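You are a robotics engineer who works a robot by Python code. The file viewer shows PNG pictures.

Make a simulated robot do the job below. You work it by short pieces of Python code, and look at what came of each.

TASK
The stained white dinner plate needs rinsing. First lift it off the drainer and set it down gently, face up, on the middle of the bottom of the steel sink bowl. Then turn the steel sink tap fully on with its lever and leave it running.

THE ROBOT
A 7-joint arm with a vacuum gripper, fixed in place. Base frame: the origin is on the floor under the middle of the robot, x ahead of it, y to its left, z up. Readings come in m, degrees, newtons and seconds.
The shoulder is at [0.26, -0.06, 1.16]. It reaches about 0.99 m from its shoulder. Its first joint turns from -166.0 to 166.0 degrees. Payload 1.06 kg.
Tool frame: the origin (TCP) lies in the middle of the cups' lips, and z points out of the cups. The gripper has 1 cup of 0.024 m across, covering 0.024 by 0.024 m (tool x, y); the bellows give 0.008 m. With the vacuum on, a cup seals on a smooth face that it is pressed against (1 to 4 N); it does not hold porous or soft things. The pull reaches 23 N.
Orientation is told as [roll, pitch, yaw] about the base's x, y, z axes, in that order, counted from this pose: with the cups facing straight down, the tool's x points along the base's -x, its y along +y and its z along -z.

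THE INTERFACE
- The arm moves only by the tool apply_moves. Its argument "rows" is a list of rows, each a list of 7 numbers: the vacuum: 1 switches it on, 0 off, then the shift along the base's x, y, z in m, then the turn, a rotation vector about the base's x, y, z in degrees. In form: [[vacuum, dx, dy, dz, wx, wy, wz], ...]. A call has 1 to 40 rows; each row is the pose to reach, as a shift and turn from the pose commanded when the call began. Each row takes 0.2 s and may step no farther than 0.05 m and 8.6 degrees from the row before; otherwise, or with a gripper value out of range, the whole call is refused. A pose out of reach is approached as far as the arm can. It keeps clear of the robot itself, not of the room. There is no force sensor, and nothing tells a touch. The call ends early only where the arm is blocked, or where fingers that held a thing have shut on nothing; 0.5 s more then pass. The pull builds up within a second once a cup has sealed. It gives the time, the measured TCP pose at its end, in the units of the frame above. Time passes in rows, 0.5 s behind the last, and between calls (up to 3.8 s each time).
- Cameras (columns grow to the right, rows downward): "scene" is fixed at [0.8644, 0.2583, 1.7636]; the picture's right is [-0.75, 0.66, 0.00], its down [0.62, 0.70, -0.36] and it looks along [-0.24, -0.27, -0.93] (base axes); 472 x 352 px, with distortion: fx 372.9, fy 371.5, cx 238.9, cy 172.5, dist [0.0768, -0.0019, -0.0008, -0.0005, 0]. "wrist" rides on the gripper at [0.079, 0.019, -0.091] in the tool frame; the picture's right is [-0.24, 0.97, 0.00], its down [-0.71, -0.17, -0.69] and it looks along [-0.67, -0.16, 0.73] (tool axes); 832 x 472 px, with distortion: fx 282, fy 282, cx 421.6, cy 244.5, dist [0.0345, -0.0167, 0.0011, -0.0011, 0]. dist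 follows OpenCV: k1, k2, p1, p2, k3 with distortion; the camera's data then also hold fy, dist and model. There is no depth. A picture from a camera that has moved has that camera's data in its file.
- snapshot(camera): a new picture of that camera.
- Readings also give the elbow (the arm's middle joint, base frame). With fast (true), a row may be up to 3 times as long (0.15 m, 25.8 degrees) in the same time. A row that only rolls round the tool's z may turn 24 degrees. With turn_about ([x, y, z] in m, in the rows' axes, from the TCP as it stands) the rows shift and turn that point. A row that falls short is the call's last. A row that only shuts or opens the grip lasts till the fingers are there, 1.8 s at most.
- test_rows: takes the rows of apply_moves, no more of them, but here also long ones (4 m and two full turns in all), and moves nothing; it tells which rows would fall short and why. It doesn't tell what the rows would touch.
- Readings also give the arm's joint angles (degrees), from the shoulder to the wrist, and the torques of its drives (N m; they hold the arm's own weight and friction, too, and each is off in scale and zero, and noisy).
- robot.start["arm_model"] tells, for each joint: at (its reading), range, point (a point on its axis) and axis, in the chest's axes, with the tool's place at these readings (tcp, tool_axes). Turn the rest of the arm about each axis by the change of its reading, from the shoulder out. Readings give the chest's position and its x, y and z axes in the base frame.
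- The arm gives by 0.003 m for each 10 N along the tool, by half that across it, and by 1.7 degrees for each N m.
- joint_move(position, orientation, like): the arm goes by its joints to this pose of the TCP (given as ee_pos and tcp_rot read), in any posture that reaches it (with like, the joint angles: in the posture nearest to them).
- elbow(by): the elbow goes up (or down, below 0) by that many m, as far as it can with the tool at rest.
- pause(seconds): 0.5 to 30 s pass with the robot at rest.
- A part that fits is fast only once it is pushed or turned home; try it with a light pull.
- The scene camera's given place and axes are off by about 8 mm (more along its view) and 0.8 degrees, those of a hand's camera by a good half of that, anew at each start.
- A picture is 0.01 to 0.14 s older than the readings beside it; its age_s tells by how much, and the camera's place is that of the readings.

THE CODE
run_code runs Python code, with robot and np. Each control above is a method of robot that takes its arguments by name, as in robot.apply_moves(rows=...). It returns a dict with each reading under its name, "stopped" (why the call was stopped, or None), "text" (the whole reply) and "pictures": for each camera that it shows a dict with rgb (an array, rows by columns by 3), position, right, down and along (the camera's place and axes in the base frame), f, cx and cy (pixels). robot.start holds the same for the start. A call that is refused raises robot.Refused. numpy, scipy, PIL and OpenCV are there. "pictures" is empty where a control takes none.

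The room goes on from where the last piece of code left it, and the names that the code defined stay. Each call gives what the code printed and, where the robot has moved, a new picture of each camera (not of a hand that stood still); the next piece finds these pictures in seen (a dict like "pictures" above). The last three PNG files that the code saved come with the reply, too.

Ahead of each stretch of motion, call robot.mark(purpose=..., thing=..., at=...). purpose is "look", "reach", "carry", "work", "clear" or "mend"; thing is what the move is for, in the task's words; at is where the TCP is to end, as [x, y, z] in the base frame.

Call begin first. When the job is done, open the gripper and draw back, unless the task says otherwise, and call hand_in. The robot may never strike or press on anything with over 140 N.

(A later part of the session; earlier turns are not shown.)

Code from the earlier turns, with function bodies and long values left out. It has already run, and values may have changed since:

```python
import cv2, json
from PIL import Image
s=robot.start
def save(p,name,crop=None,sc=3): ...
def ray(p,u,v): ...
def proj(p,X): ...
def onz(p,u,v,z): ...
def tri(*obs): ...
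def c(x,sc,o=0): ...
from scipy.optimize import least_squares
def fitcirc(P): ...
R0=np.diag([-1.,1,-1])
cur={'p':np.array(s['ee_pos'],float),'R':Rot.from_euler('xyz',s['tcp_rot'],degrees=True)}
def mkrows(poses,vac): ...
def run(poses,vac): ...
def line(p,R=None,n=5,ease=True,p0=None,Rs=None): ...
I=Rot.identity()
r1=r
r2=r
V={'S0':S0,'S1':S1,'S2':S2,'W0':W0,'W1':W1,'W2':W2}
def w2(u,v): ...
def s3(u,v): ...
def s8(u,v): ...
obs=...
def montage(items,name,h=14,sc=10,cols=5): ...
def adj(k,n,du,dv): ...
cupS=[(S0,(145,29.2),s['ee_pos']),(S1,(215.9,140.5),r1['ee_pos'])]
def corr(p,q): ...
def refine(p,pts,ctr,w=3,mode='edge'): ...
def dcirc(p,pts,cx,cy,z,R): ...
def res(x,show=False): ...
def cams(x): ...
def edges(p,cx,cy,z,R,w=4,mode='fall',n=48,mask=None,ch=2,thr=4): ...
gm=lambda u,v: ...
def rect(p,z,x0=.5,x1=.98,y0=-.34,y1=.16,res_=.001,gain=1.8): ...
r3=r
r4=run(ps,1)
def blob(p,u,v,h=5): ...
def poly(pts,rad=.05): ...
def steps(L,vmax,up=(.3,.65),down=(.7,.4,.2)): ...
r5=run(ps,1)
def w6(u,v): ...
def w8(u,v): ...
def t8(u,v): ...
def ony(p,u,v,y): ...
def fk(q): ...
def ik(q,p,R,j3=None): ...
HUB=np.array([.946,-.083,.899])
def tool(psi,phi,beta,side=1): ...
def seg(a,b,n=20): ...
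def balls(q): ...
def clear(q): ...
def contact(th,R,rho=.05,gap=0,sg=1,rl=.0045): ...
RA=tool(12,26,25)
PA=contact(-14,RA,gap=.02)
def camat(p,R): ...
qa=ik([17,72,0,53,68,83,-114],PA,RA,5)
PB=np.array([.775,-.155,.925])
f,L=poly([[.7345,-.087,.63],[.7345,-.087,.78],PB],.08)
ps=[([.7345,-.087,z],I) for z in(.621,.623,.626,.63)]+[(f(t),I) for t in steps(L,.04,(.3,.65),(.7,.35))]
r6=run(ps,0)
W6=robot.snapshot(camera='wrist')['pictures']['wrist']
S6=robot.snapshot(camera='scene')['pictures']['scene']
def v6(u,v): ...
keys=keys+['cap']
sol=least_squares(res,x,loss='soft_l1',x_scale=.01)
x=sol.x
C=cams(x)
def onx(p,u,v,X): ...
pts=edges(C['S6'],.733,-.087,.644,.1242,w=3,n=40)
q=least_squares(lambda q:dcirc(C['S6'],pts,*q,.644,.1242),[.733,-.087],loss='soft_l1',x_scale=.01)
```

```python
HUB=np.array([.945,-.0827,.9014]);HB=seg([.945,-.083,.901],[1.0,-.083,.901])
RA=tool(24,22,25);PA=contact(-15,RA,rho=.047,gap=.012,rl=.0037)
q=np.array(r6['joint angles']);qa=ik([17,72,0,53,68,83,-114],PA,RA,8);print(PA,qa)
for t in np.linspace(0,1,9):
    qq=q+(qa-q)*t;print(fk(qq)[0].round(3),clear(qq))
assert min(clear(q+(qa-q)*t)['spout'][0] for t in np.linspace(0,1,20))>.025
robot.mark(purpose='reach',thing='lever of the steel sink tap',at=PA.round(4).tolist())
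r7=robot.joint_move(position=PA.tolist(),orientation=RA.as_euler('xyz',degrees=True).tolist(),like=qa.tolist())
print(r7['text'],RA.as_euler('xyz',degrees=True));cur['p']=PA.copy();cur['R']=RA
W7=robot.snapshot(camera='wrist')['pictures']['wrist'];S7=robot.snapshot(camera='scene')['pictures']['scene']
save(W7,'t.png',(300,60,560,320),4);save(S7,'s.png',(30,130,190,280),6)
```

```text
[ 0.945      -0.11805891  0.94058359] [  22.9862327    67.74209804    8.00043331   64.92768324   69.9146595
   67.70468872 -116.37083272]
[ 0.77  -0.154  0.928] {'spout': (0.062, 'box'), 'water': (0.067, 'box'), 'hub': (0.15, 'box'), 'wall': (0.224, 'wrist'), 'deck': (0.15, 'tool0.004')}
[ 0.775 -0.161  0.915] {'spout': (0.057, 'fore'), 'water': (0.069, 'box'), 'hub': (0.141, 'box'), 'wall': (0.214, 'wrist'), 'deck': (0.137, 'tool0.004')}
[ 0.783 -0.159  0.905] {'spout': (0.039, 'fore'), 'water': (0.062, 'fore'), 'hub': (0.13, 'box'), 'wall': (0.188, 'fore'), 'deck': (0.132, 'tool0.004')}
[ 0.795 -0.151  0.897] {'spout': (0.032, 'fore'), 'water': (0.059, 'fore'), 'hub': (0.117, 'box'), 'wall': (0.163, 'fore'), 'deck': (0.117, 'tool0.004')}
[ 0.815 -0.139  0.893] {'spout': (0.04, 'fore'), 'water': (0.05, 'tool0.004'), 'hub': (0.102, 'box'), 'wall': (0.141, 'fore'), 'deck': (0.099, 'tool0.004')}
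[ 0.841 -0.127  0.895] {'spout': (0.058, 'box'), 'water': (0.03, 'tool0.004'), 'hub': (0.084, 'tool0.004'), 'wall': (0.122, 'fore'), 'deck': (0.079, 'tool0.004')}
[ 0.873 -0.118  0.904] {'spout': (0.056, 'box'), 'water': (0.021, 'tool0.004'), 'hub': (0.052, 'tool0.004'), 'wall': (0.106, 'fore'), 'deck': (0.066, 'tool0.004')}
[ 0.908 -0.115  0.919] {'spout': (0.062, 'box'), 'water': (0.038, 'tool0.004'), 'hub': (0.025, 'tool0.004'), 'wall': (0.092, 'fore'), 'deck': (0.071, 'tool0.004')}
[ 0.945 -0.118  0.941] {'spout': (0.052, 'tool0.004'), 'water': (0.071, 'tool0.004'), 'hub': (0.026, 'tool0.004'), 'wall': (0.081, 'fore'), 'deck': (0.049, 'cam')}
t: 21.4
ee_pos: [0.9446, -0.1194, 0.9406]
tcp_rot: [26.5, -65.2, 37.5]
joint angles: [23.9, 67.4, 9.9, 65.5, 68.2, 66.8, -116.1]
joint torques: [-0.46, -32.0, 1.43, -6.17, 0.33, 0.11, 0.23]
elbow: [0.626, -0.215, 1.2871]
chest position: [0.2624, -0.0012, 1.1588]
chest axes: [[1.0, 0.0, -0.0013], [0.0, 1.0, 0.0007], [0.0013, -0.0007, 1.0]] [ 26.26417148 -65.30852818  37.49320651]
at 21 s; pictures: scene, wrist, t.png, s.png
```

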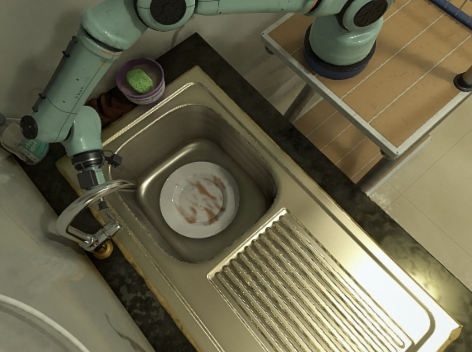

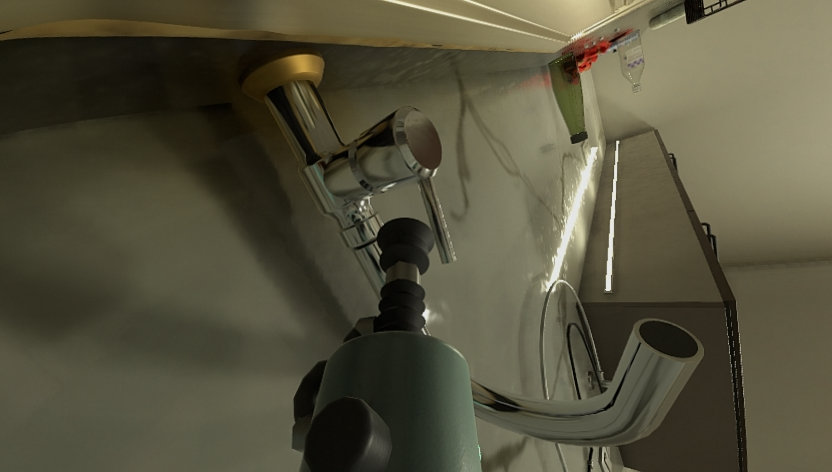

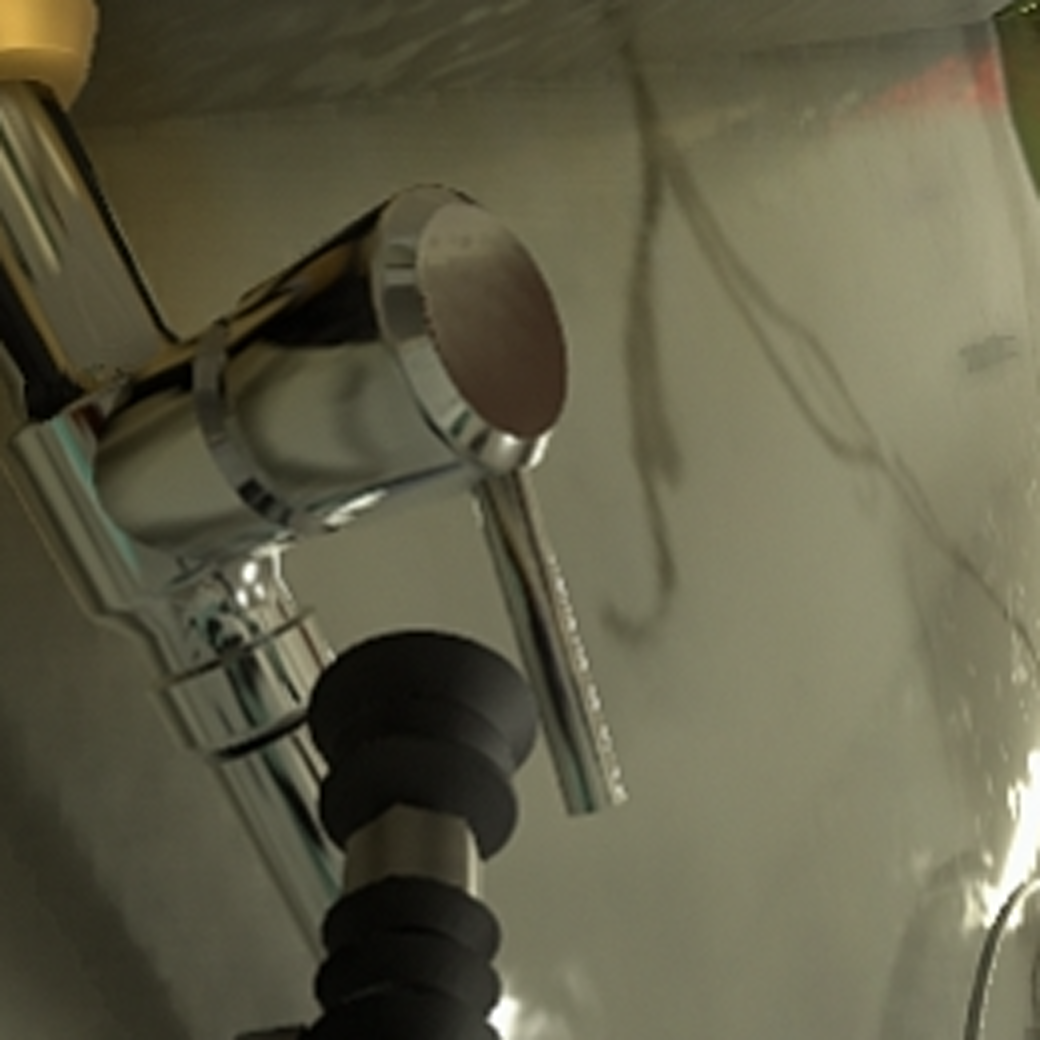

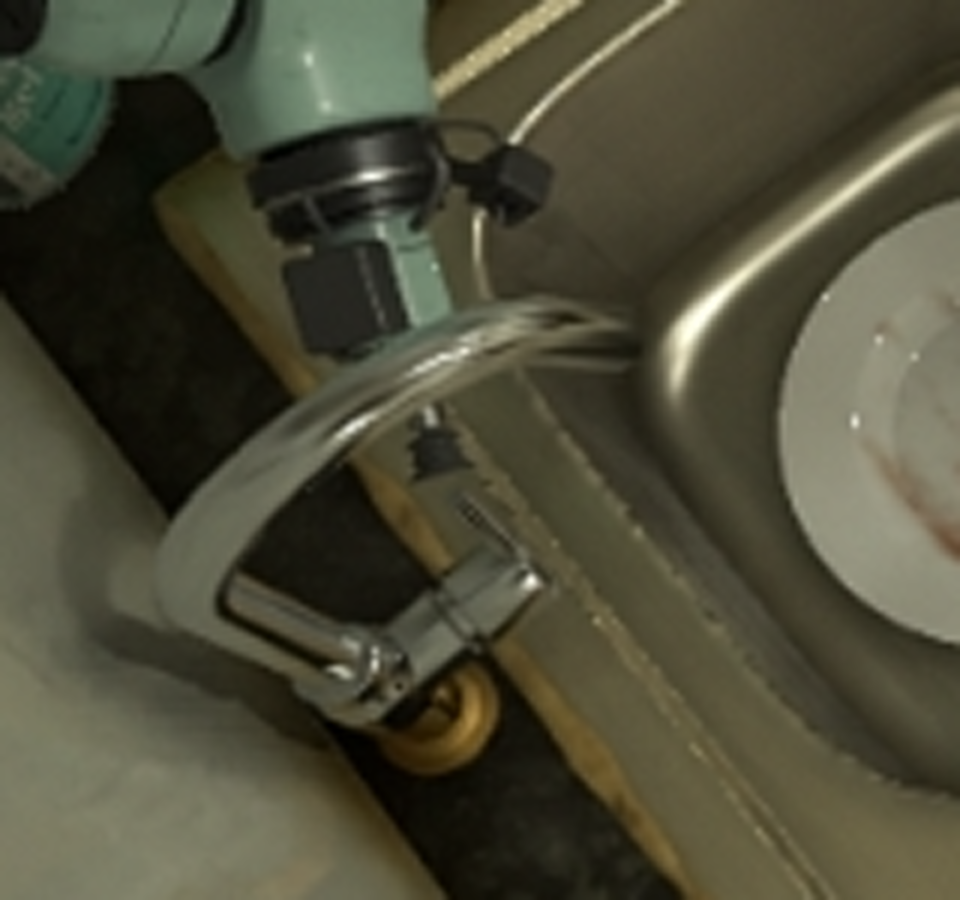

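```python
V['W7']=W7;C=cams(x)
def v7(u,v):return (c(u,4,300),c(v,4,60))
print(proj(C['W7'],[[.9438,-.0982,.9602],[.9404,-.0827,.9014]]),v7(597,807),v7(492,320))
print('tip',tri((C['W0'],*w6(411,382)),(C['S0'],*t8(607,420)),(C['W6'],*v6(490,912)),(C['W7'],*v7(597,807))))
print('cap',tri((C['W0'],*w6(350,162)),(C['W2'],*w8(515,430)),(C['W6'],*v6(463,400)),(C['W7'],*v7(493,320))))
print('spout',tri((C['W0'],*w6(768,372)),(C['S0'],*t8(845,213)),(C['W7'],668,338)))
print('cup in scene',proj(C['S0'],r7['ee_pos']),c(441,6,30),c(474,6,130))
def gapto(p,R,th,X=.9445):
    Rm=R.as_matrix()@R0;t=np.radians(th)
    D=np.array([p+r_*(np.cos(a)*Rm[:,0]+np.sin(a)*Rm[:,1]) for r_ in(.004,.008,.012) for a in np.linspace(0,6.28,60)])
    rr=np.linspace(.018,.0605,40);Lv=np.c_[np.full(40,X),HUB[1]+rr*np.sin(t),HUB[2]+rr*np.cos(t)]
    d=np.linalg.norm(D[:,None]-Lv,axis=2);i,j=np.unravel_index(d.argmin(),d.shape);return round(d.min()-.0037,4),rr[j].round(3),((Lv[j]-D[i])/d.min()).round(2)
print(gapto(np.array(r7['ee_pos']),RA,-15))
for dx in(0,.002,.004):print(dx,gapto(contact(-15,RA,rho=.045,rl=.0037)+[dx,0,0],RA,-15))
```

```text
[[448.66014618 257.47988059]
 [422.57106581 132.34279007]] (448.875, 261.375) (422.625, 139.625)
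tip (array([ 0.9436, -0.0984,  0.9608]), [0.0003, 0.0003, 0.0009, 0.0013])
cap (array([ 0.94  , -0.0832,  0.9021]), [0.0022, 0.0013, 0.0008, 0.0026])
spout (array([ 0.8644, -0.0837,  1.0146]), [0.0013, 0.0042, 0.0034])
cup in scene [[102.76459677 207.77217492]] 103.08333333333333 208.58333333333331
(np.float64(0.0136), np.float64(0.056), array([0.13, 0.95, 0.27]))
0 (np.float64(0.0005), np.float64(0.054), array([0.18, 0.95, 0.26]))
0.002 (np.float64(0.0002), np.float64(0.053), array([0.28, 0.93, 0.23]))
0.004 (np.float64(0.0), np.float64(0.052), array([0.05, 0.99, 0.13]))
at 21 s; pictures: none, as the robot has not moved
```

```python
obs['cap']['W7']=v7(493,320)
obs['tip']={'W0':w6(411,382),'S0':t8(607,420),'W6':v6(490,912),'W7':v7(597,807)}
obs['wallmark']['W7']=v7(608,610)
obs['base']={'W0':w6(200,160),'W2':w8(1130,195),'S0':t8(585,712),'W6':v6(345,243)};del obs['base']
cupS.append((S7,(103.1,208.6),r7['ee_pos']))
keys=keys+['tip'];x=np.r_[x,.9438,-.0982,.9602]
sol=least_squares(res,x,loss='soft_l1',x_scale=.01);x=sol.x;C=cams(x);print(x[:12].round(4),x[-9:].round(4),sol.fun[-22:].round(1))
print(gapto(np.array(r7['ee_pos']),RA,-15))
```

```text
[-0.0024  0.0006  0.0043 -0.0018 -0.0024 -0.0036  0.0066 -0.0004  0.0004
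  0.0135  0.0001  0.0038] [ 1.0499  0.084   0.9895  0.9409 -0.083   0.9038  0.944  -0.0981  0.962 ] [ 0.6  0.3 -0.2 -2.7 -0.4  0.7  0.1  2.6  0.5  1.8 -1.   0.3  0.4 -0.9
 -0.6  0.4 -0.3  0.3 -0.6  1.3  0.5 -2. ]
(np.float64(0.0136), np.float64(0.056), array([0.13, 0.95, 0.27]))
at 21 s; pictures: none, as the robot has not moved
```

```python
HUB=np.array([.945,-.083,.903])
n=np.array([0,.966,.259]);P0=cur['p'].copy()
RB=tool(12,28,25)
robot.mark(purpose='work',thing='lever of the steel sink tap',at=(P0+n*.0158).round(4).tolist())
r8=run([(P0+n*d,RA) for d in(.006,.0105,.0135,.0158)],0)
W8=robot.snapshot(camera='wrist')['pictures']['wrist'];S8=robot.snapshot(camera='scene')['pictures']['scene']
def overlay(p,name,crop,sc,ths,w=True):
    pc=corr(p,x[6:12] if w else x[:6])
    a=cv2.resize(np.ascontiguousarray(p['rgb'][crop[1]:crop[3],crop[0]:crop[2]]),None,fx=sc,fy=sc,interpolation=cv2.INTER_CUBIC)
    a=np.ascontiguousarray((255*(a/255.)**.75).astype(np.uint8))
    for th in ths:
        t=np.radians(th);P=proj(pc,[[.944,HUB[1]+.0607*np.sin(t),HUB[2]+.0607*np.cos(t)]])[0]
        u,v=((P-crop[:2]+.5)*sc-.5).round().astype(int);cv2.circle(a,(int(u),int(v)),2,(255,0,0),-1);cv2.putText(a,str(th),(int(u)+4,int(v)+12),0,.4,(255,255,0),1)
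    P=proj(pc,[[.9405,HUB[1],HUB[2]]])[0];u,v=((P-crop[:2]+.5)*sc-.5).round().astype(int);cv2.circle(a,(int(u),int(v)),2,(0,255,0),-1)
    Image.fromarray(a).save(name)
overlay(W7,'a.png',(340,70,540,300),4,range(-15,30,5));overlay(W8,'b.png',(340,70,540,300),4,range(-15,30,5))
montage([('7',S7,(108,220)),('8',S8,(108,220))],'m.png',h=24,sc=12,cols=2)
```

```text
t: 22.5
ee_pos: [0.9438, -0.1031, 0.9438]
tcp_rot: [26.7, -65.1, 37.2]
joint angles: [23.1, 66.6, 10.6, 67.0, 68.8, 65.4, -116.3]
joint torques: [-0.84, -31.97, 1.19, -6.14, 0.28, 0.11, 0.25]
elbow: [0.6264, -0.2098, 1.2879]
joints allow a turn about the tool's z of: [290.0, -60.0]
chest position: [0.2623, -0.0012, 1.1588]
chest axes: [[1.0, 0.0, -0.0013], [0.0, 1.0, 0.0006], [0.0013, -0.0006, 1.0]]
stopped None cmd [ 0.945  -0.1028  0.9447]
at 23 s; pictures: scene, wrist, a.png, b.png, m.png
```

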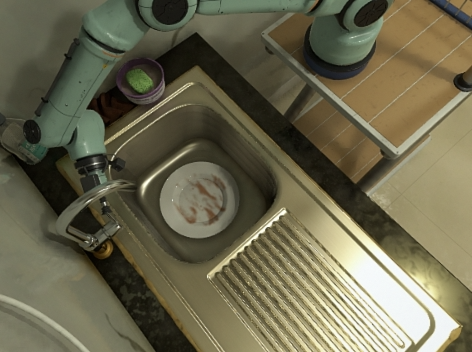

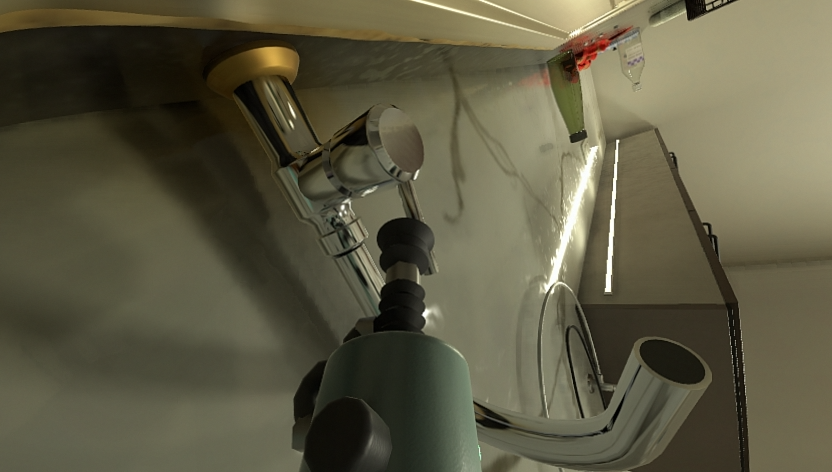

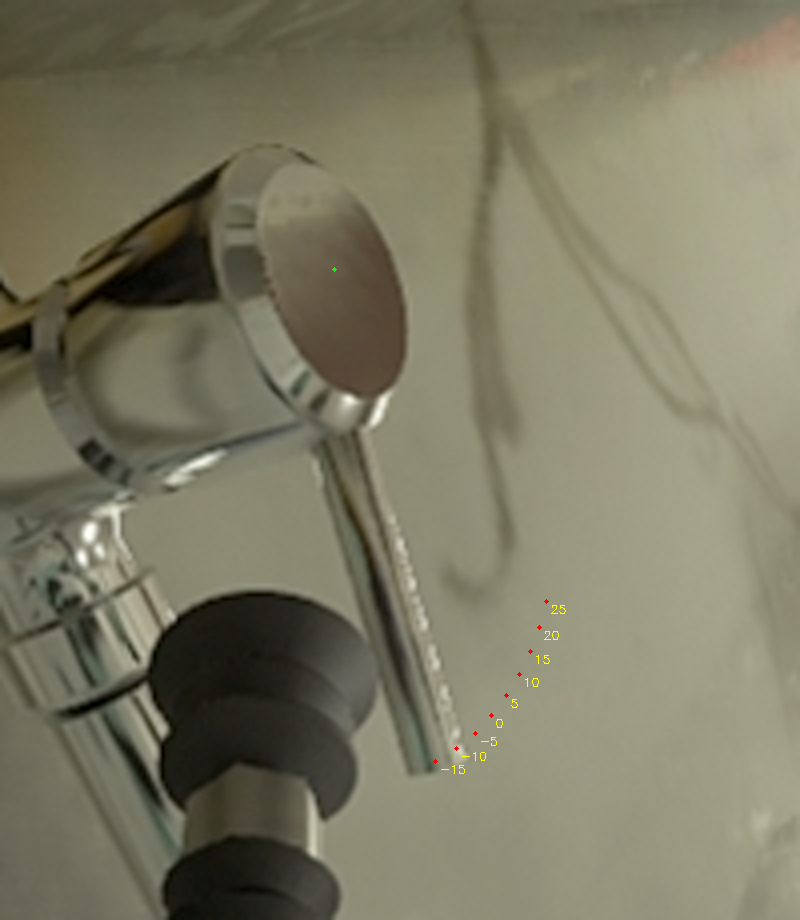

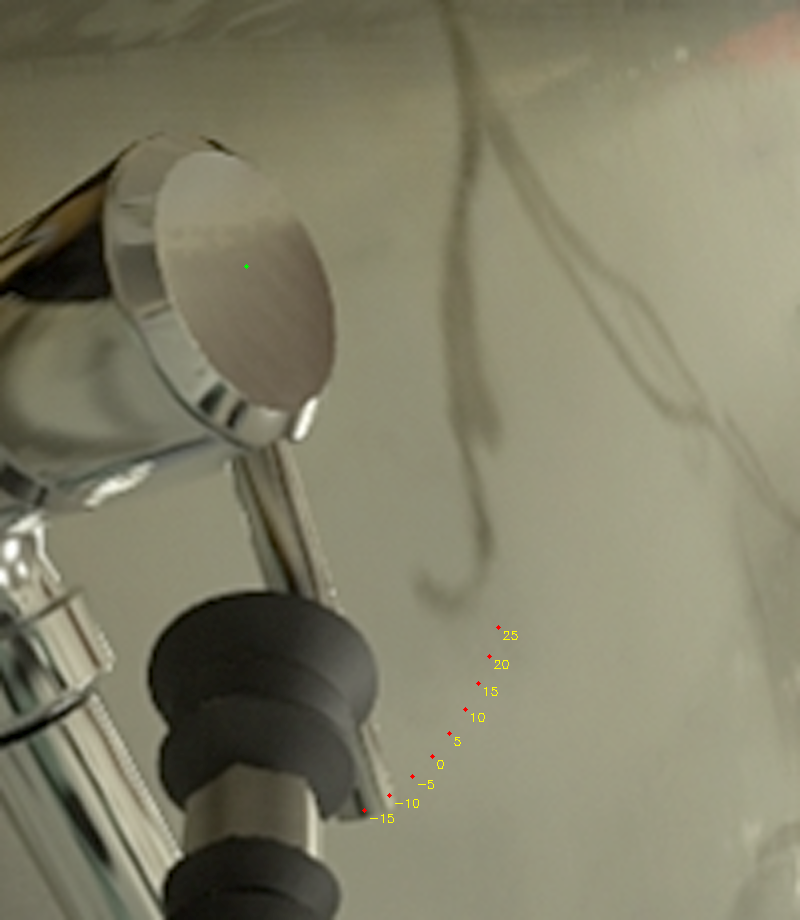

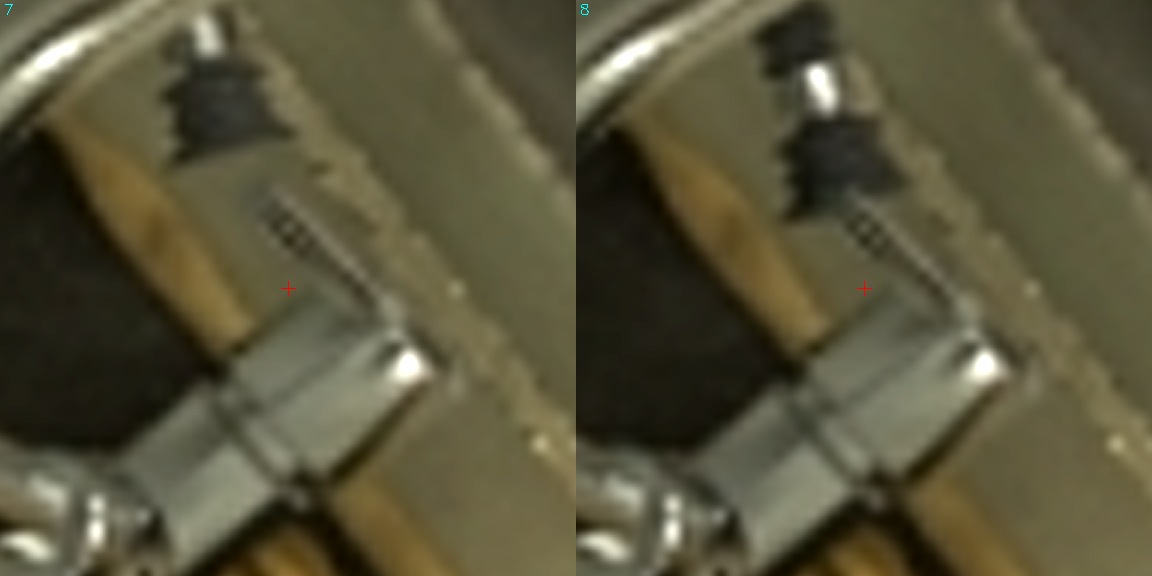

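```python
robot.mark(purpose='work',thing='lever of the steel sink tap',at=(P0+n*.0193).round(4).tolist())
r9=run([(P0+n*d,RA) for d in(.0177,.0193)],0)
W9=robot.snapshot(camera='wrist')['pictures']['wrist'];S9=robot.snapshot(camera='scene')['pictures']['scene']
overlay(W9,'b.png',(340,70,540,300),4,range(-15,30,5))
montage([('8',S8,(108,220)),('9',S9,(108,220))],'m.png',h=24,sc=12,cols=2)
```

```text
t: 23.4
ee_pos: [0.9445, -0.0994, 0.9443]
tcp_rot: [26.7, -65.1, 37.2]
joint angles: [23.0, 66.3, 10.7, 67.4, 68.9, 65.1, -116.4]
joint torques: [-2.09, -32.31, 2.1, -6.34, 0.48, 0.21, 0.22]
elbow: [0.6232, -0.2087, 1.2899]
joints allow a turn about the tool's z of: [290.0, -60.0]
chest position: [0.2623, -0.0013, 1.1588]
chest axes: [[1.0, 0.0, -0.0013], [0.0, 1.0, 0.0007], [0.0013, -0.0007, 1.0]]
stopped None cmd [ 0.945  -0.0994  0.9456]
at 23 s; pictures: scene, wrist, b.png, m.png
```

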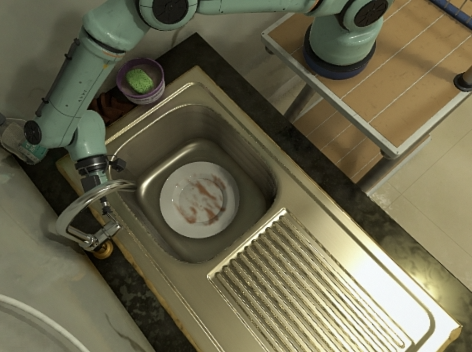

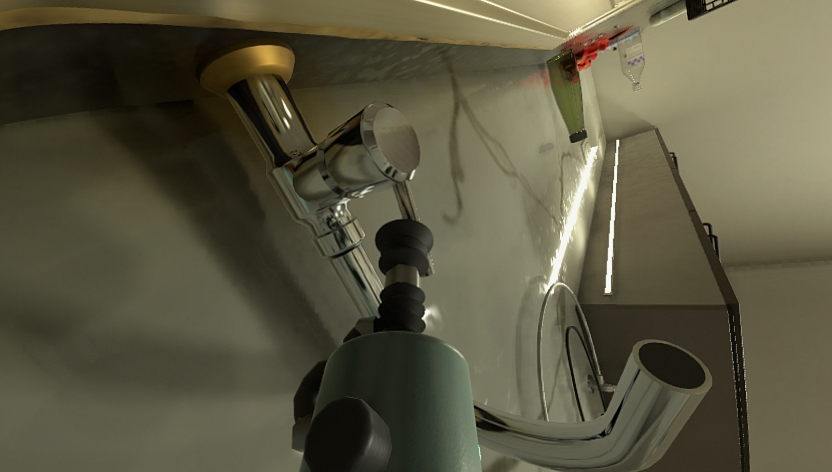

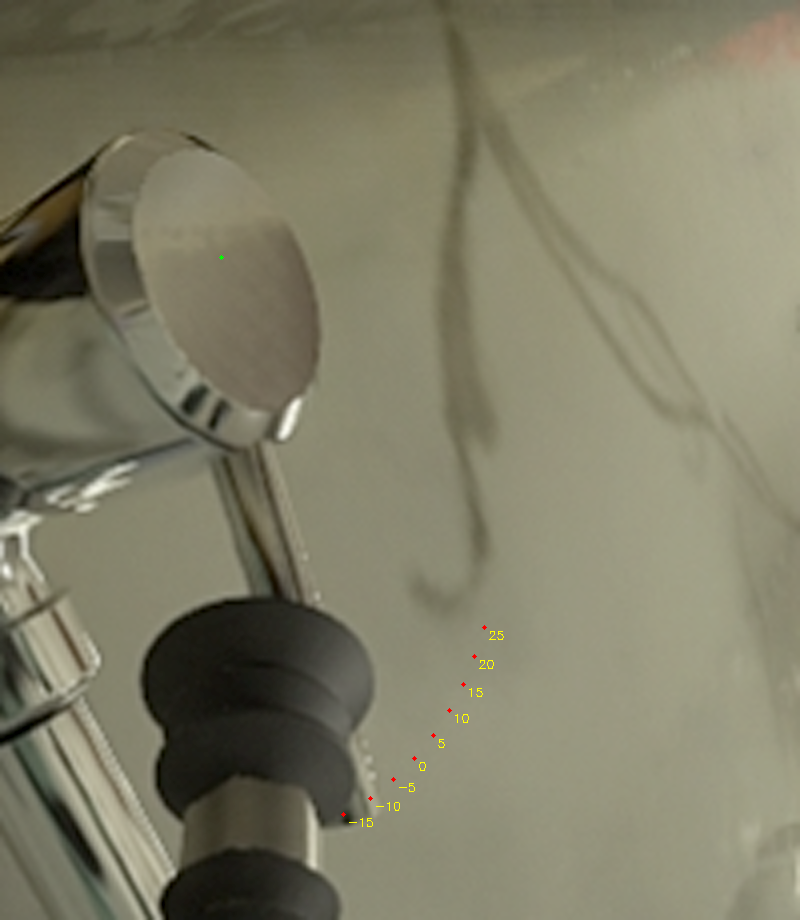

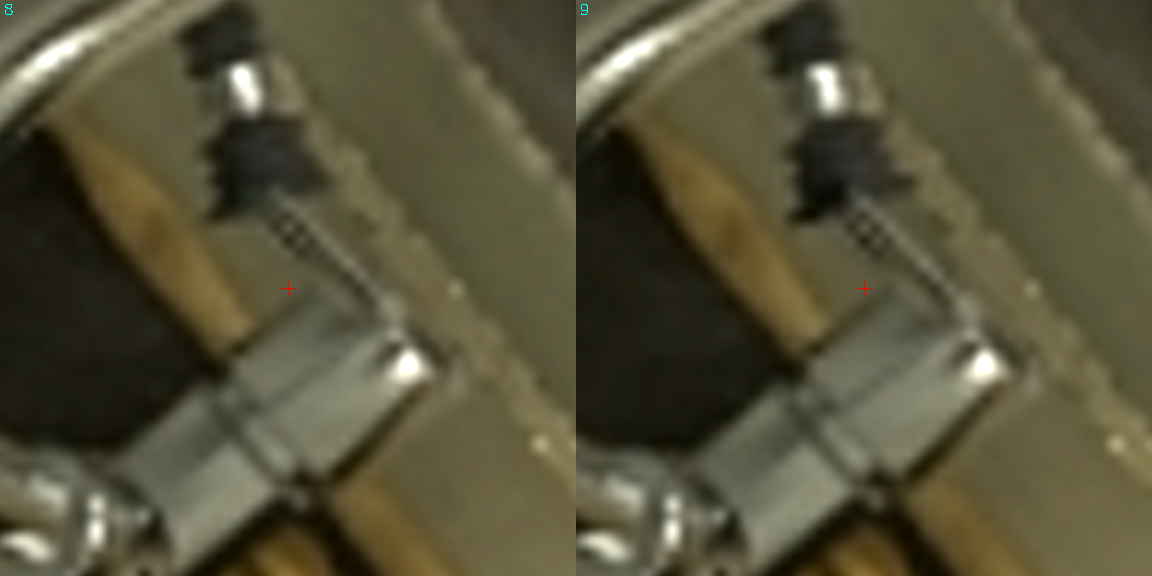

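```python
def force(r,r0):
    e,Rm,P,A=fk(r['joint angles']);J=np.cross(A,e-P)
    dt=np.array(r['joint torques'])-r0['joint torques'];w=1/np.array([.4,.6,.3,.3,.06,.06,.06])
    return np.linalg.lstsq(J*w[:,None],dt*w,rcond=None)[0].round(1)
robot.mark(purpose='work',thing='lever of the steel sink tap',at=(P0+n*.0238).round(4).tolist())
r10=run([(P0+n*d,RA) for d in(.0217,.0238)],0)
print(force(r8,r7),force(r9,r7),force(r10,r7))
W10=robot.snapshot(camera='wrist')['pictures']['wrist'];S10=robot.snapshot(camera='scene')['pictures']['scene']
overlay(W10,'b.png',(340,70,540,330),4,range(-15,30,5))
montage([('9',S9,(108,220)),('10',S10,(108,220))],'m.png',h=24,sc=12,cols=2)
```

```text
t: 24.2
ee_pos: [0.9443, -0.0958, 0.9475]
tcp_rot: [26.7, -65.1, 37.2]
joint angles: [22.8, 66.1, 10.8, 67.8, 69.0, 64.7, -116.4]
joint torques: [-1.49, -33.15, 2.11, -6.62, 0.44, 0.34, 0.28]
elbow: [0.6287, -0.205, 1.2895]
joints allow a turn about the tool's z of: [290.0, -60.0]
chest position: [0.2624, -0.0013, 1.1588]
chest axes: [[1.0, 0.0, -0.0013], [0.0, 1.0, 0.0007], [0.0013, -0.0007, 1.0]]
stopped None cmd [ 0.945  -0.0951  0.9467]
[-0.1  0.1 -0.3] [ 0.6  1.7 -0.1] [-0.2  0.9  1.1]
at 25 s; pictures: scene, wrist, b.png, m.png
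```

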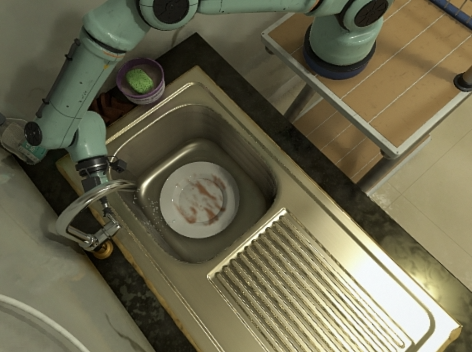

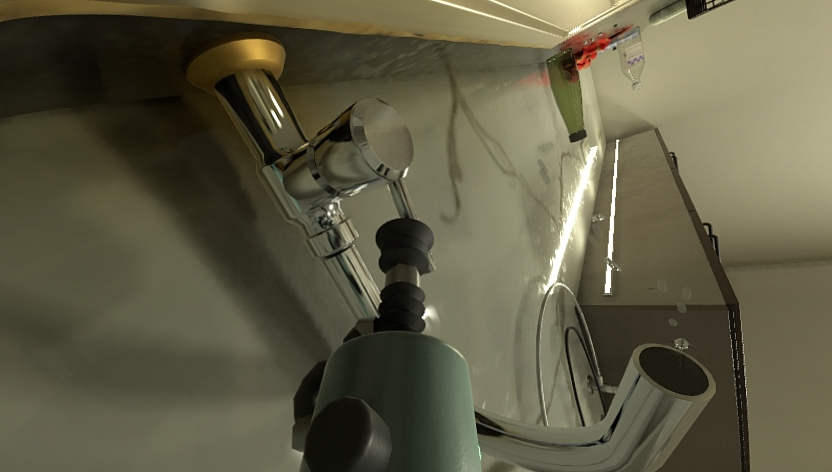

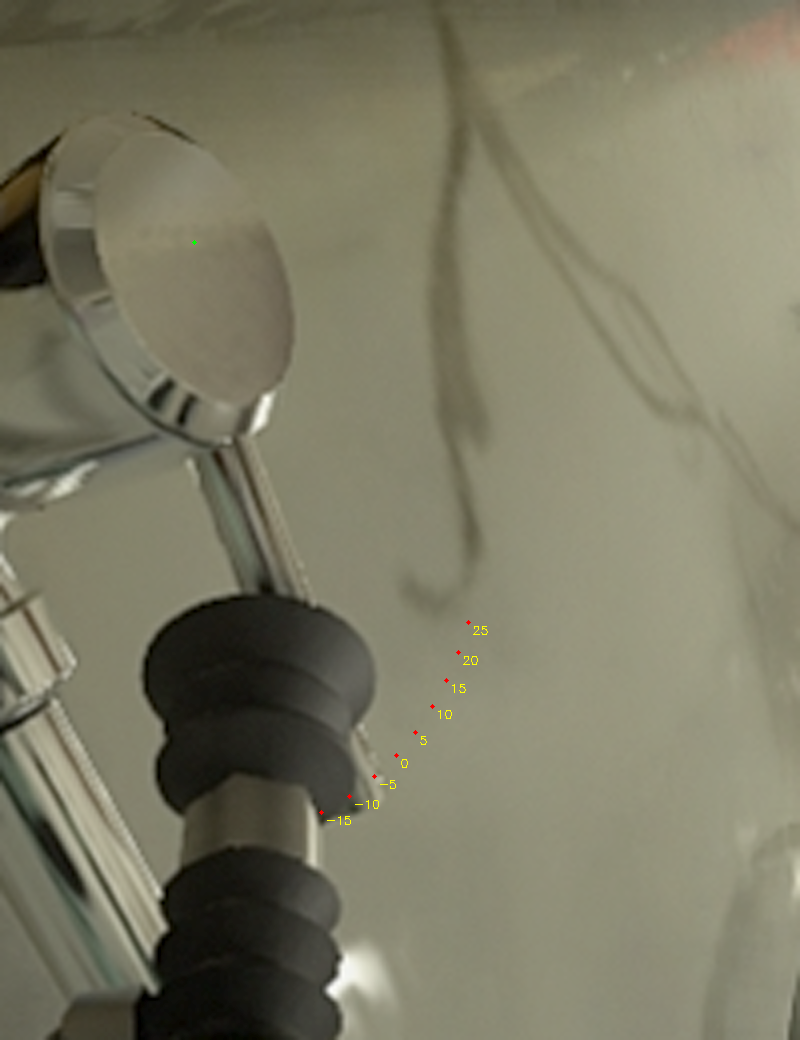

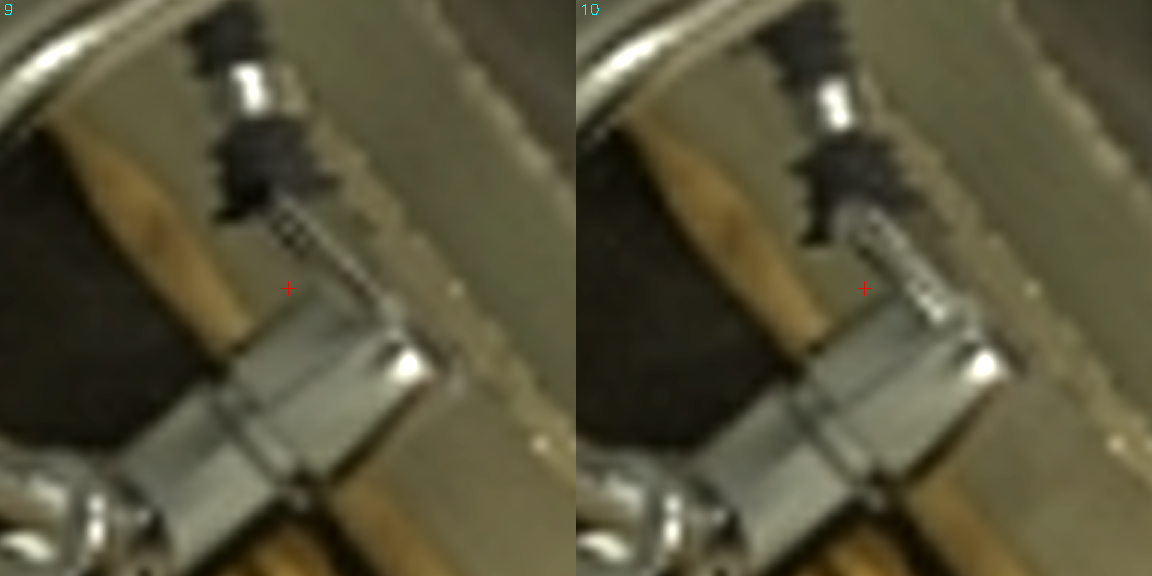

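```python
def pose(th):
    a=np.clip((th+9)/60,0,1);R=tool(24-12*a,22+7*a,25)
    t=np.radians(th);u=np.array([0,np.sin(t),np.cos(t)]);nn=np.array([0,np.cos(t),-np.sin(t)]);z=(R.as_matrix()@R0)[:,2]
    p=HUB+u*(.0505-.003*a)-nn*.0142+.011*z;p[0]=.9455
    return p,R
q=np.array(r10['joint angles'])
for th in(-9,0,15,30,45,60,75,90):
    p,R=pose(th);q=ik(q,p,R);print(th,p.round(4),q.round(),clear(q))
def look(r,ths):
    global Wn,Sn
    Wn=robot.snapshot(camera='wrist')['pictures']['wrist'];Sn=robot.snapshot(camera='scene')['pictures']['scene']
    overlay(Wn,'b.png',(230,70,530,330),4,ths);overlay(Sn,'m.png',(70,170,190,270),9,ths[::2],False)
robot.mark(purpose='work',thing='lever of the steel sink tap',at=pose(30)[0].round(4).tolist())
for ths in((-4,3,10,16),(21,26,31)):
    r=run([pose(t) for t in ths],0);F=force(r,r7);print(F)
    if np.linalg.norm(F)>7 or r['stopped']:break
look(r,list(range(0,95,5)))
```

```text
-9 [ 0.9455 -0.0956  0.9465] [  23.   66.   11.   67.   69.   65. -116.] {'spout': (0.043, 'tool0.004'), 'water': (0.062, 'tool0.062'), 'hub': (0.02, 'tool0.004'), 'wall': (0.081, 'fore'), 'deck': (0.057, 'cam')}
0 [ 0.9455 -0.0878  0.9487] [  22.   66.   10.   67.   68.   65. -115.] {'spout': (0.041, 'tool0.004'), 'water': (0.058, 'tool0.062'), 'hub': (0.02, 'tool0.004'), 'wall': (0.075, 'fore'), 'deck': (0.06, 'cam')}
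15 [ 0.9455 -0.0745  0.9497] [  20.   66.   10.   66.   65.   66. -114.] {'spout': (0.041, 'tool0.004'), 'water': (0.052, 'tool0.062'), 'hub': (0.021, 'tool0.004'), 'wall': (0.067, 'fore'), 'deck': (0.061, 'cam')}
30 [ 0.9455 -0.0616  0.9472] [  18.   66.    9.   64.   63.   67. -113.] {'spout': (0.04, 'box'), 'water': (0.048, 'tool0.062'), 'hub': (0.021, 'tool0.004'), 'wall': (0.058, 'fore'), 'deck': (0.06, 'cam')}
45 [ 0.9455 -0.0498  0.9416] [  16.   67.    8.   63.   61.   68. -112.] {'spout': (0.038, 'box'), 'water': (0.045, 'tool0.075'), 'hub': (0.022, 'tool0.004'), 'wall': (0.05, 'fore'), 'deck': (0.057, 'cam')}
60 [ 0.9455 -0.0396  0.9337] [  15.   68.    8.   62.   60.   67. -112.] {'spout': (0.036, 'box'), 'water': (0.04, 'cam'), 'hub': (0.022, 'tool0.015'), 'wall': (0.046, 'fore'), 'deck': (0.05, 'cam')}
75 [ 0.9455 -0.0314  0.9237] [  14.   69.    9.   62.   61.   66. -113.] {'spout': (0.031, 'fore'), 'water': (0.032, 'cam'), 'hub': (0.016, 'tool0.062'), 'wall': (0.046, 'fore'), 'deck': (0.041, 'cam')}
90 [ 0.9455 -0.0261  0.9119] [  14.   70.    9.   62.   61.   66. -113.] {'spout': (0.026, 'fore'), 'water': (0.027, 'cam'), 'hub': (0.004, 'tool0.062'), 'wall': (0.045, 'fore'), 'deck': (0.03, 'cam')}
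t: 26.5
ee_pos: [0.9453, -0.0758, 0.9494]
tcp_rot: [23.1, -62.7, 45.1]
joint angles: [19.7, 65.6, 9.9, 66.2, 65.3, 65.6, -114.2]
joint torques: [-1.91, -32.14, 1.93, -6.89, 0.45, 0.15, 0.26]
elbow: [0.6288, -0.1841, 1.2946]
joints allow a turn about the tool's z of: [280.0, -60.0]
chest position: [0.2624, -0.0012, 1.1588]
chest axes: [[1.0, 0.0, -0.0013], [0.0, 1.0, 0.0007], [0.0013, -0.0007, 1.0]]
stopped None cmd [ 0.9455 -0.0736  0.9496]
[0.6 1.1 0. ]
t: 27.7
ee_pos: [0.9443, -0.0626, 0.9491]
tcp_rot: [22.3, -61.2, 49.2]
joint angles: [17.9, 66.0, 9.4, 64.7, 62.8, 66.8, -112.8]
joint torques: [-2.47, -31.24, 1.67, -6.8, 0.35, 0.1, 0.3]
elbow: [0.6383, -0.1758, 1.2938]
joints allow a turn about the tool's z of: [280.0, -60.0]
chest position: [0.2623, -0.0012, 1.1588]
chest axes: [[1.0, -0.0001, -0.0013], [0.0001, 1.0, 0.0006], [0.0013, -0.0006, 1.0]]
stopped None cmd [ 0.9455 -0.0607  0.9469]
[ 0.5  1.5 -1. ]
at 28 s; pictures: scene, wrist, b.png, m.png
```

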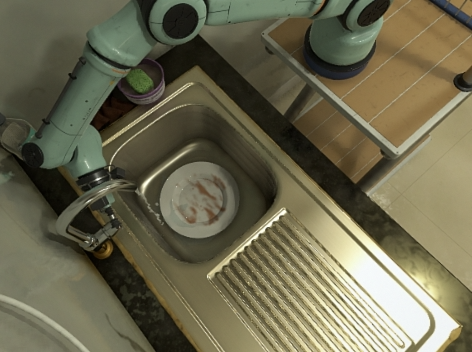

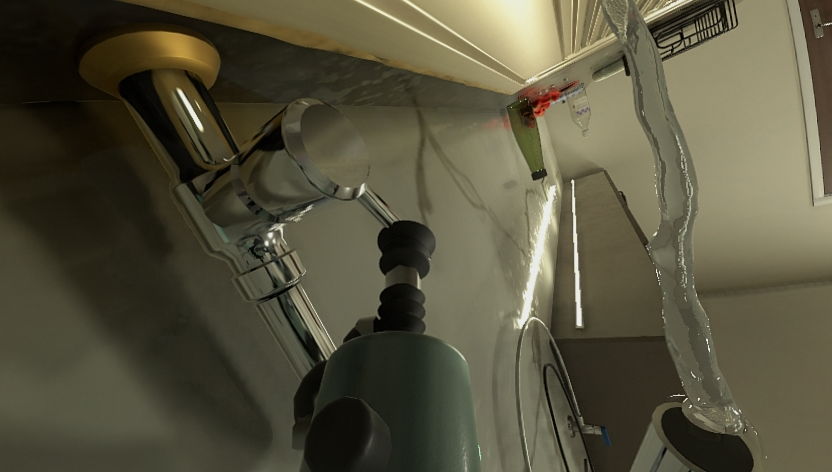

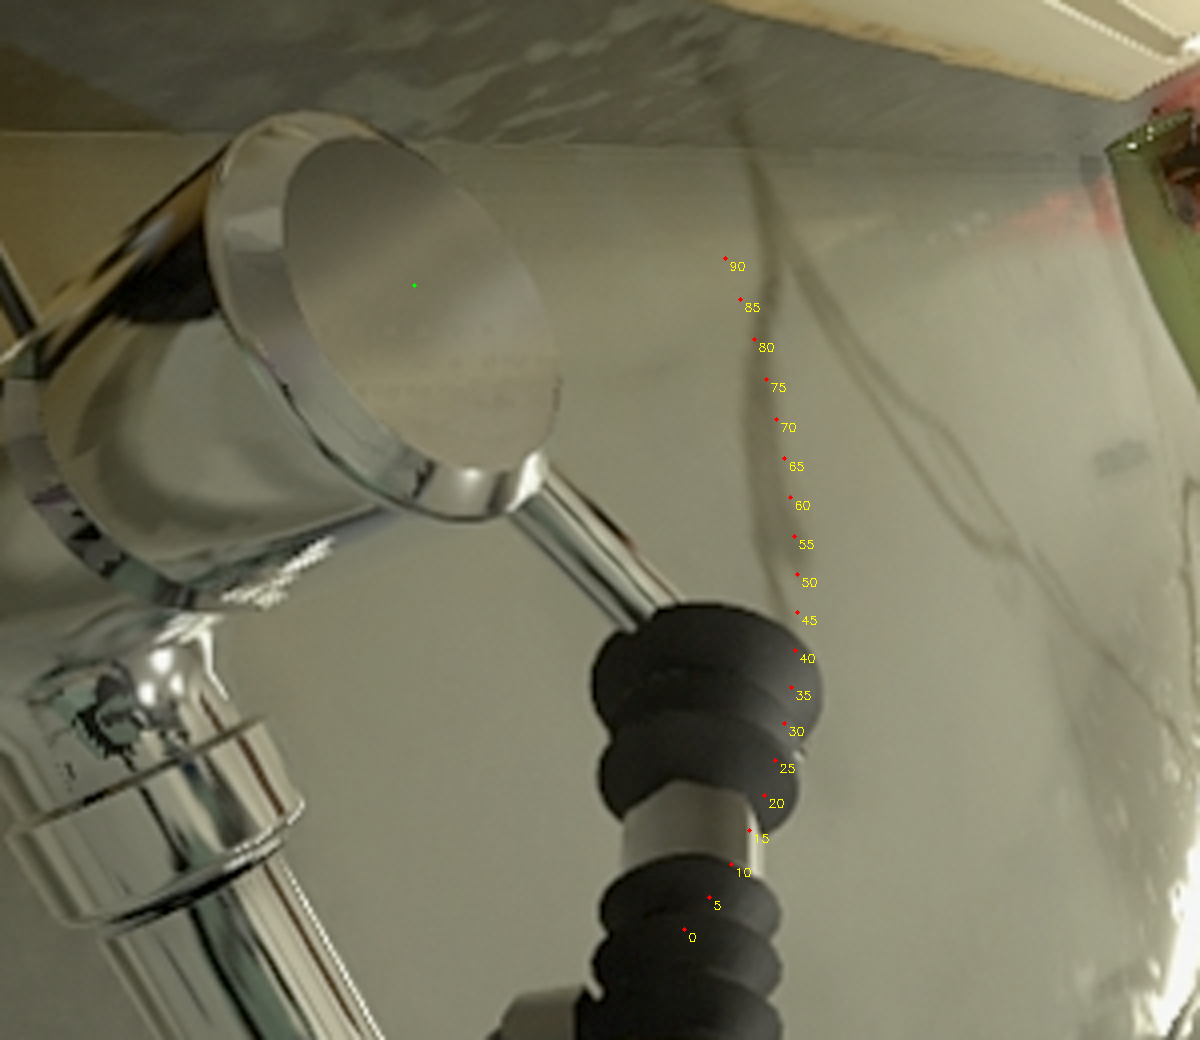

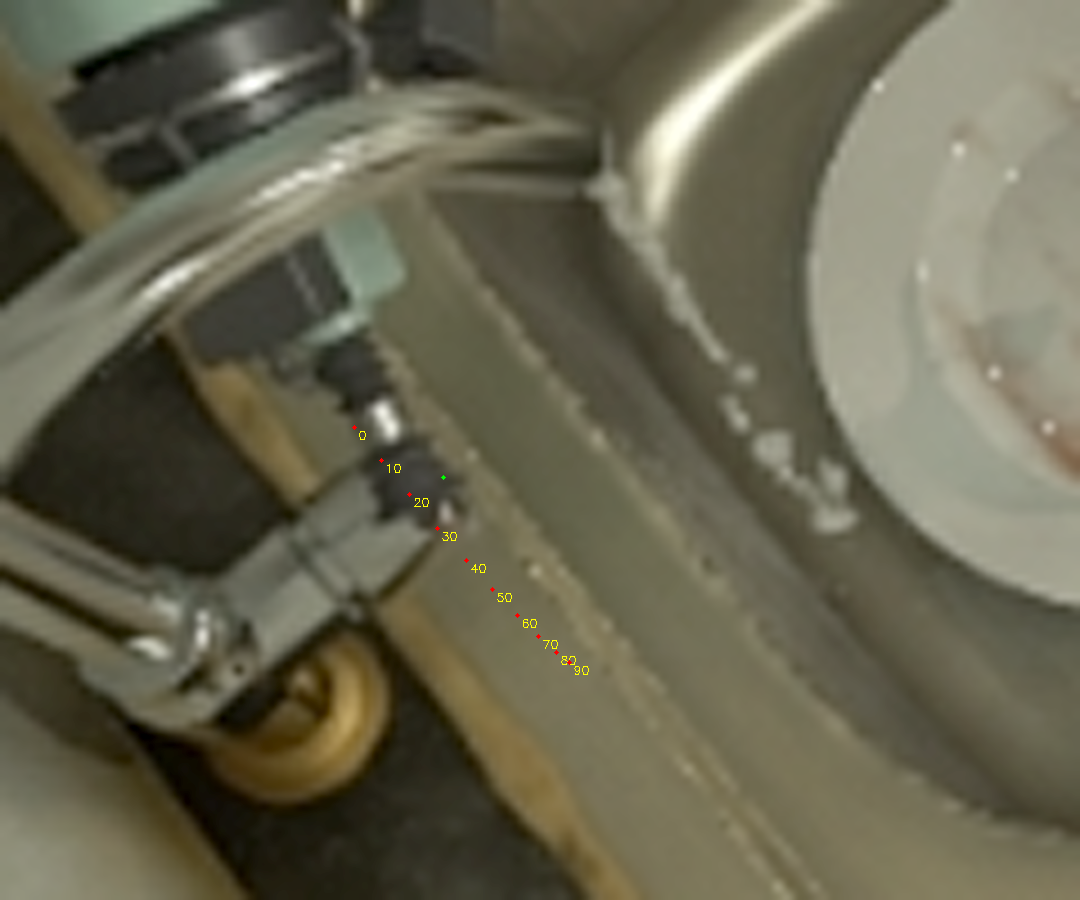

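```python
def pose(th):
    a=np.clip((th+9)/60,0,1);b=np.clip((th-51)/30,0,1);R=tool(24-12*a,22+7*a+3*b,25)
    t=np.radians(th);u=np.array([0,np.sin(t),np.cos(t)]);nn=np.array([0,np.cos(t),-np.sin(t)]);z=(R.as_matrix()@R0)[:,2]
    p=HUB+u*(.0505-.003*a)-nn*.0142+.011*z;p[0]=.9455+.001*np.clip((th-31)/20,0,1)
    return p,R
q=np.array(r['joint angles'])
for th in(50,65,80,88):
    q=ik(q,*pose(th));print(th,clear(q))
robot.mark(purpose='work',thing='lever of the steel sink tap',at=pose(78)[0].round(4).tolist())
for ths in((38,45,50),(57,63),(70,76)):
    r=run([pose(t) for t in ths],0);F=force(r,r7);print(F);thc=ths[-1]
    if np.linalg.norm(F)>5 or r['stopped']:break
look(r,list(range(0,95,5)))
```

```text
50 {'spout': (0.036, 'box'), 'water': (0.046, 'cam'), 'hub': (0.022, 'tool0.004'), 'wall': (0.046, 'fore'), 'deck': (0.055, 'cam')}
65 {'spout': (0.033, 'fore'), 'water': (0.037, 'cam'), 'hub': (0.022, 'tool0.015'), 'wall': (0.045, 'fore'), 'deck': (0.049, 'cam')}
80 {'spout': (0.022, 'fore'), 'water': (0.031, 'cam'), 'hub': (0.014, 'tool0.062'), 'wall': (0.044, 'fore'), 'deck': (0.042, 'cam')}
88 {'spout': (0.019, 'fore'), 'water': (0.029, 'cam'), 'hub': (0.008, 'tool0.062'), 'wall': (0.044, 'fore'), 'deck': (0.036, 'cam')}
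t: 29.6
ee_pos: [0.9454, -0.0472, 0.9384]
tcp_rot: [19.9, -59.1, 55.0]
joint angles: [15.6, 66.9, 8.8, 62.7, 59.9, 67.6, -111.9]
joint torques: [-1.37, -31.33, 1.41, -6.28, 0.31, -0.07, 0.19]
elbow: [0.6446, -0.1583, 1.2868]
joints allow a turn about the tool's z of: [280.0, -60.0]
chest position: [0.2623, -0.0011, 1.1588]
chest axes: [[1.0, -0.0001, -0.0013], [0.0001, 1.0, 0.0006], [0.0013, -0.0006, 1.0]]
stopped None cmd [ 0.9464 -0.0463  0.9391]
[ 0.8  0.7 -1.4]
t: 30.7
ee_pos: [0.9451, -0.0397, 0.9325]
tcp_rot: [18.8, -58.0, 56.0]
joint angles: [14.5, 67.0, 8.5, 63.1, 59.6, 65.9, -111.9]
joint torques: [-2.58, -31.2, 1.59, -6.6, 0.33, 0.02, 0.28]
elbow: [0.6457, -0.1544, 1.2854]
joints allow a turn about the tool's z of: [280.0, -130.0]
chest position: [0.2623, -0.0011, 1.1588]
chest axes: [[1.0, -0.0001, -0.0013], [0.0001, 1.0, 0.0006], [0.0013, -0.0006, 1.0]]
stopped None cmd [ 0.9465 -0.0378  0.9317]
[ 0.7  1.5 -1.5]
t: 31.6
ee_pos: [0.9463, -0.0325, 0.9224]
tcp_rot: [18.0, -56.6, 56.6]
joint angles: [13.5, 67.4, 8.2, 63.2, 59.3, 64.6, -111.5]
joint torques: [-3.11, -28.48, 0.5, -4.87, 0.0, -0.29, 0.25]
elbow: [0.6463, -0.1498, 1.2832]
joints allow a turn about the tool's z of: [280.0, -130.0]
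chest position: [0.2621, -0.0011, 1.1589]
chest axes: [[1.0, -0.0001, -0.0011], [0.0001, 1.0, 0.0006], [0.0011, -0.0006, 1.0]]
stopped None cmd [ 0.9465 -0.0312  0.9225]
[ 0.5  2.1 -5.8]
at 32 s; pictures: scene, wrist, b.png, m.png
```

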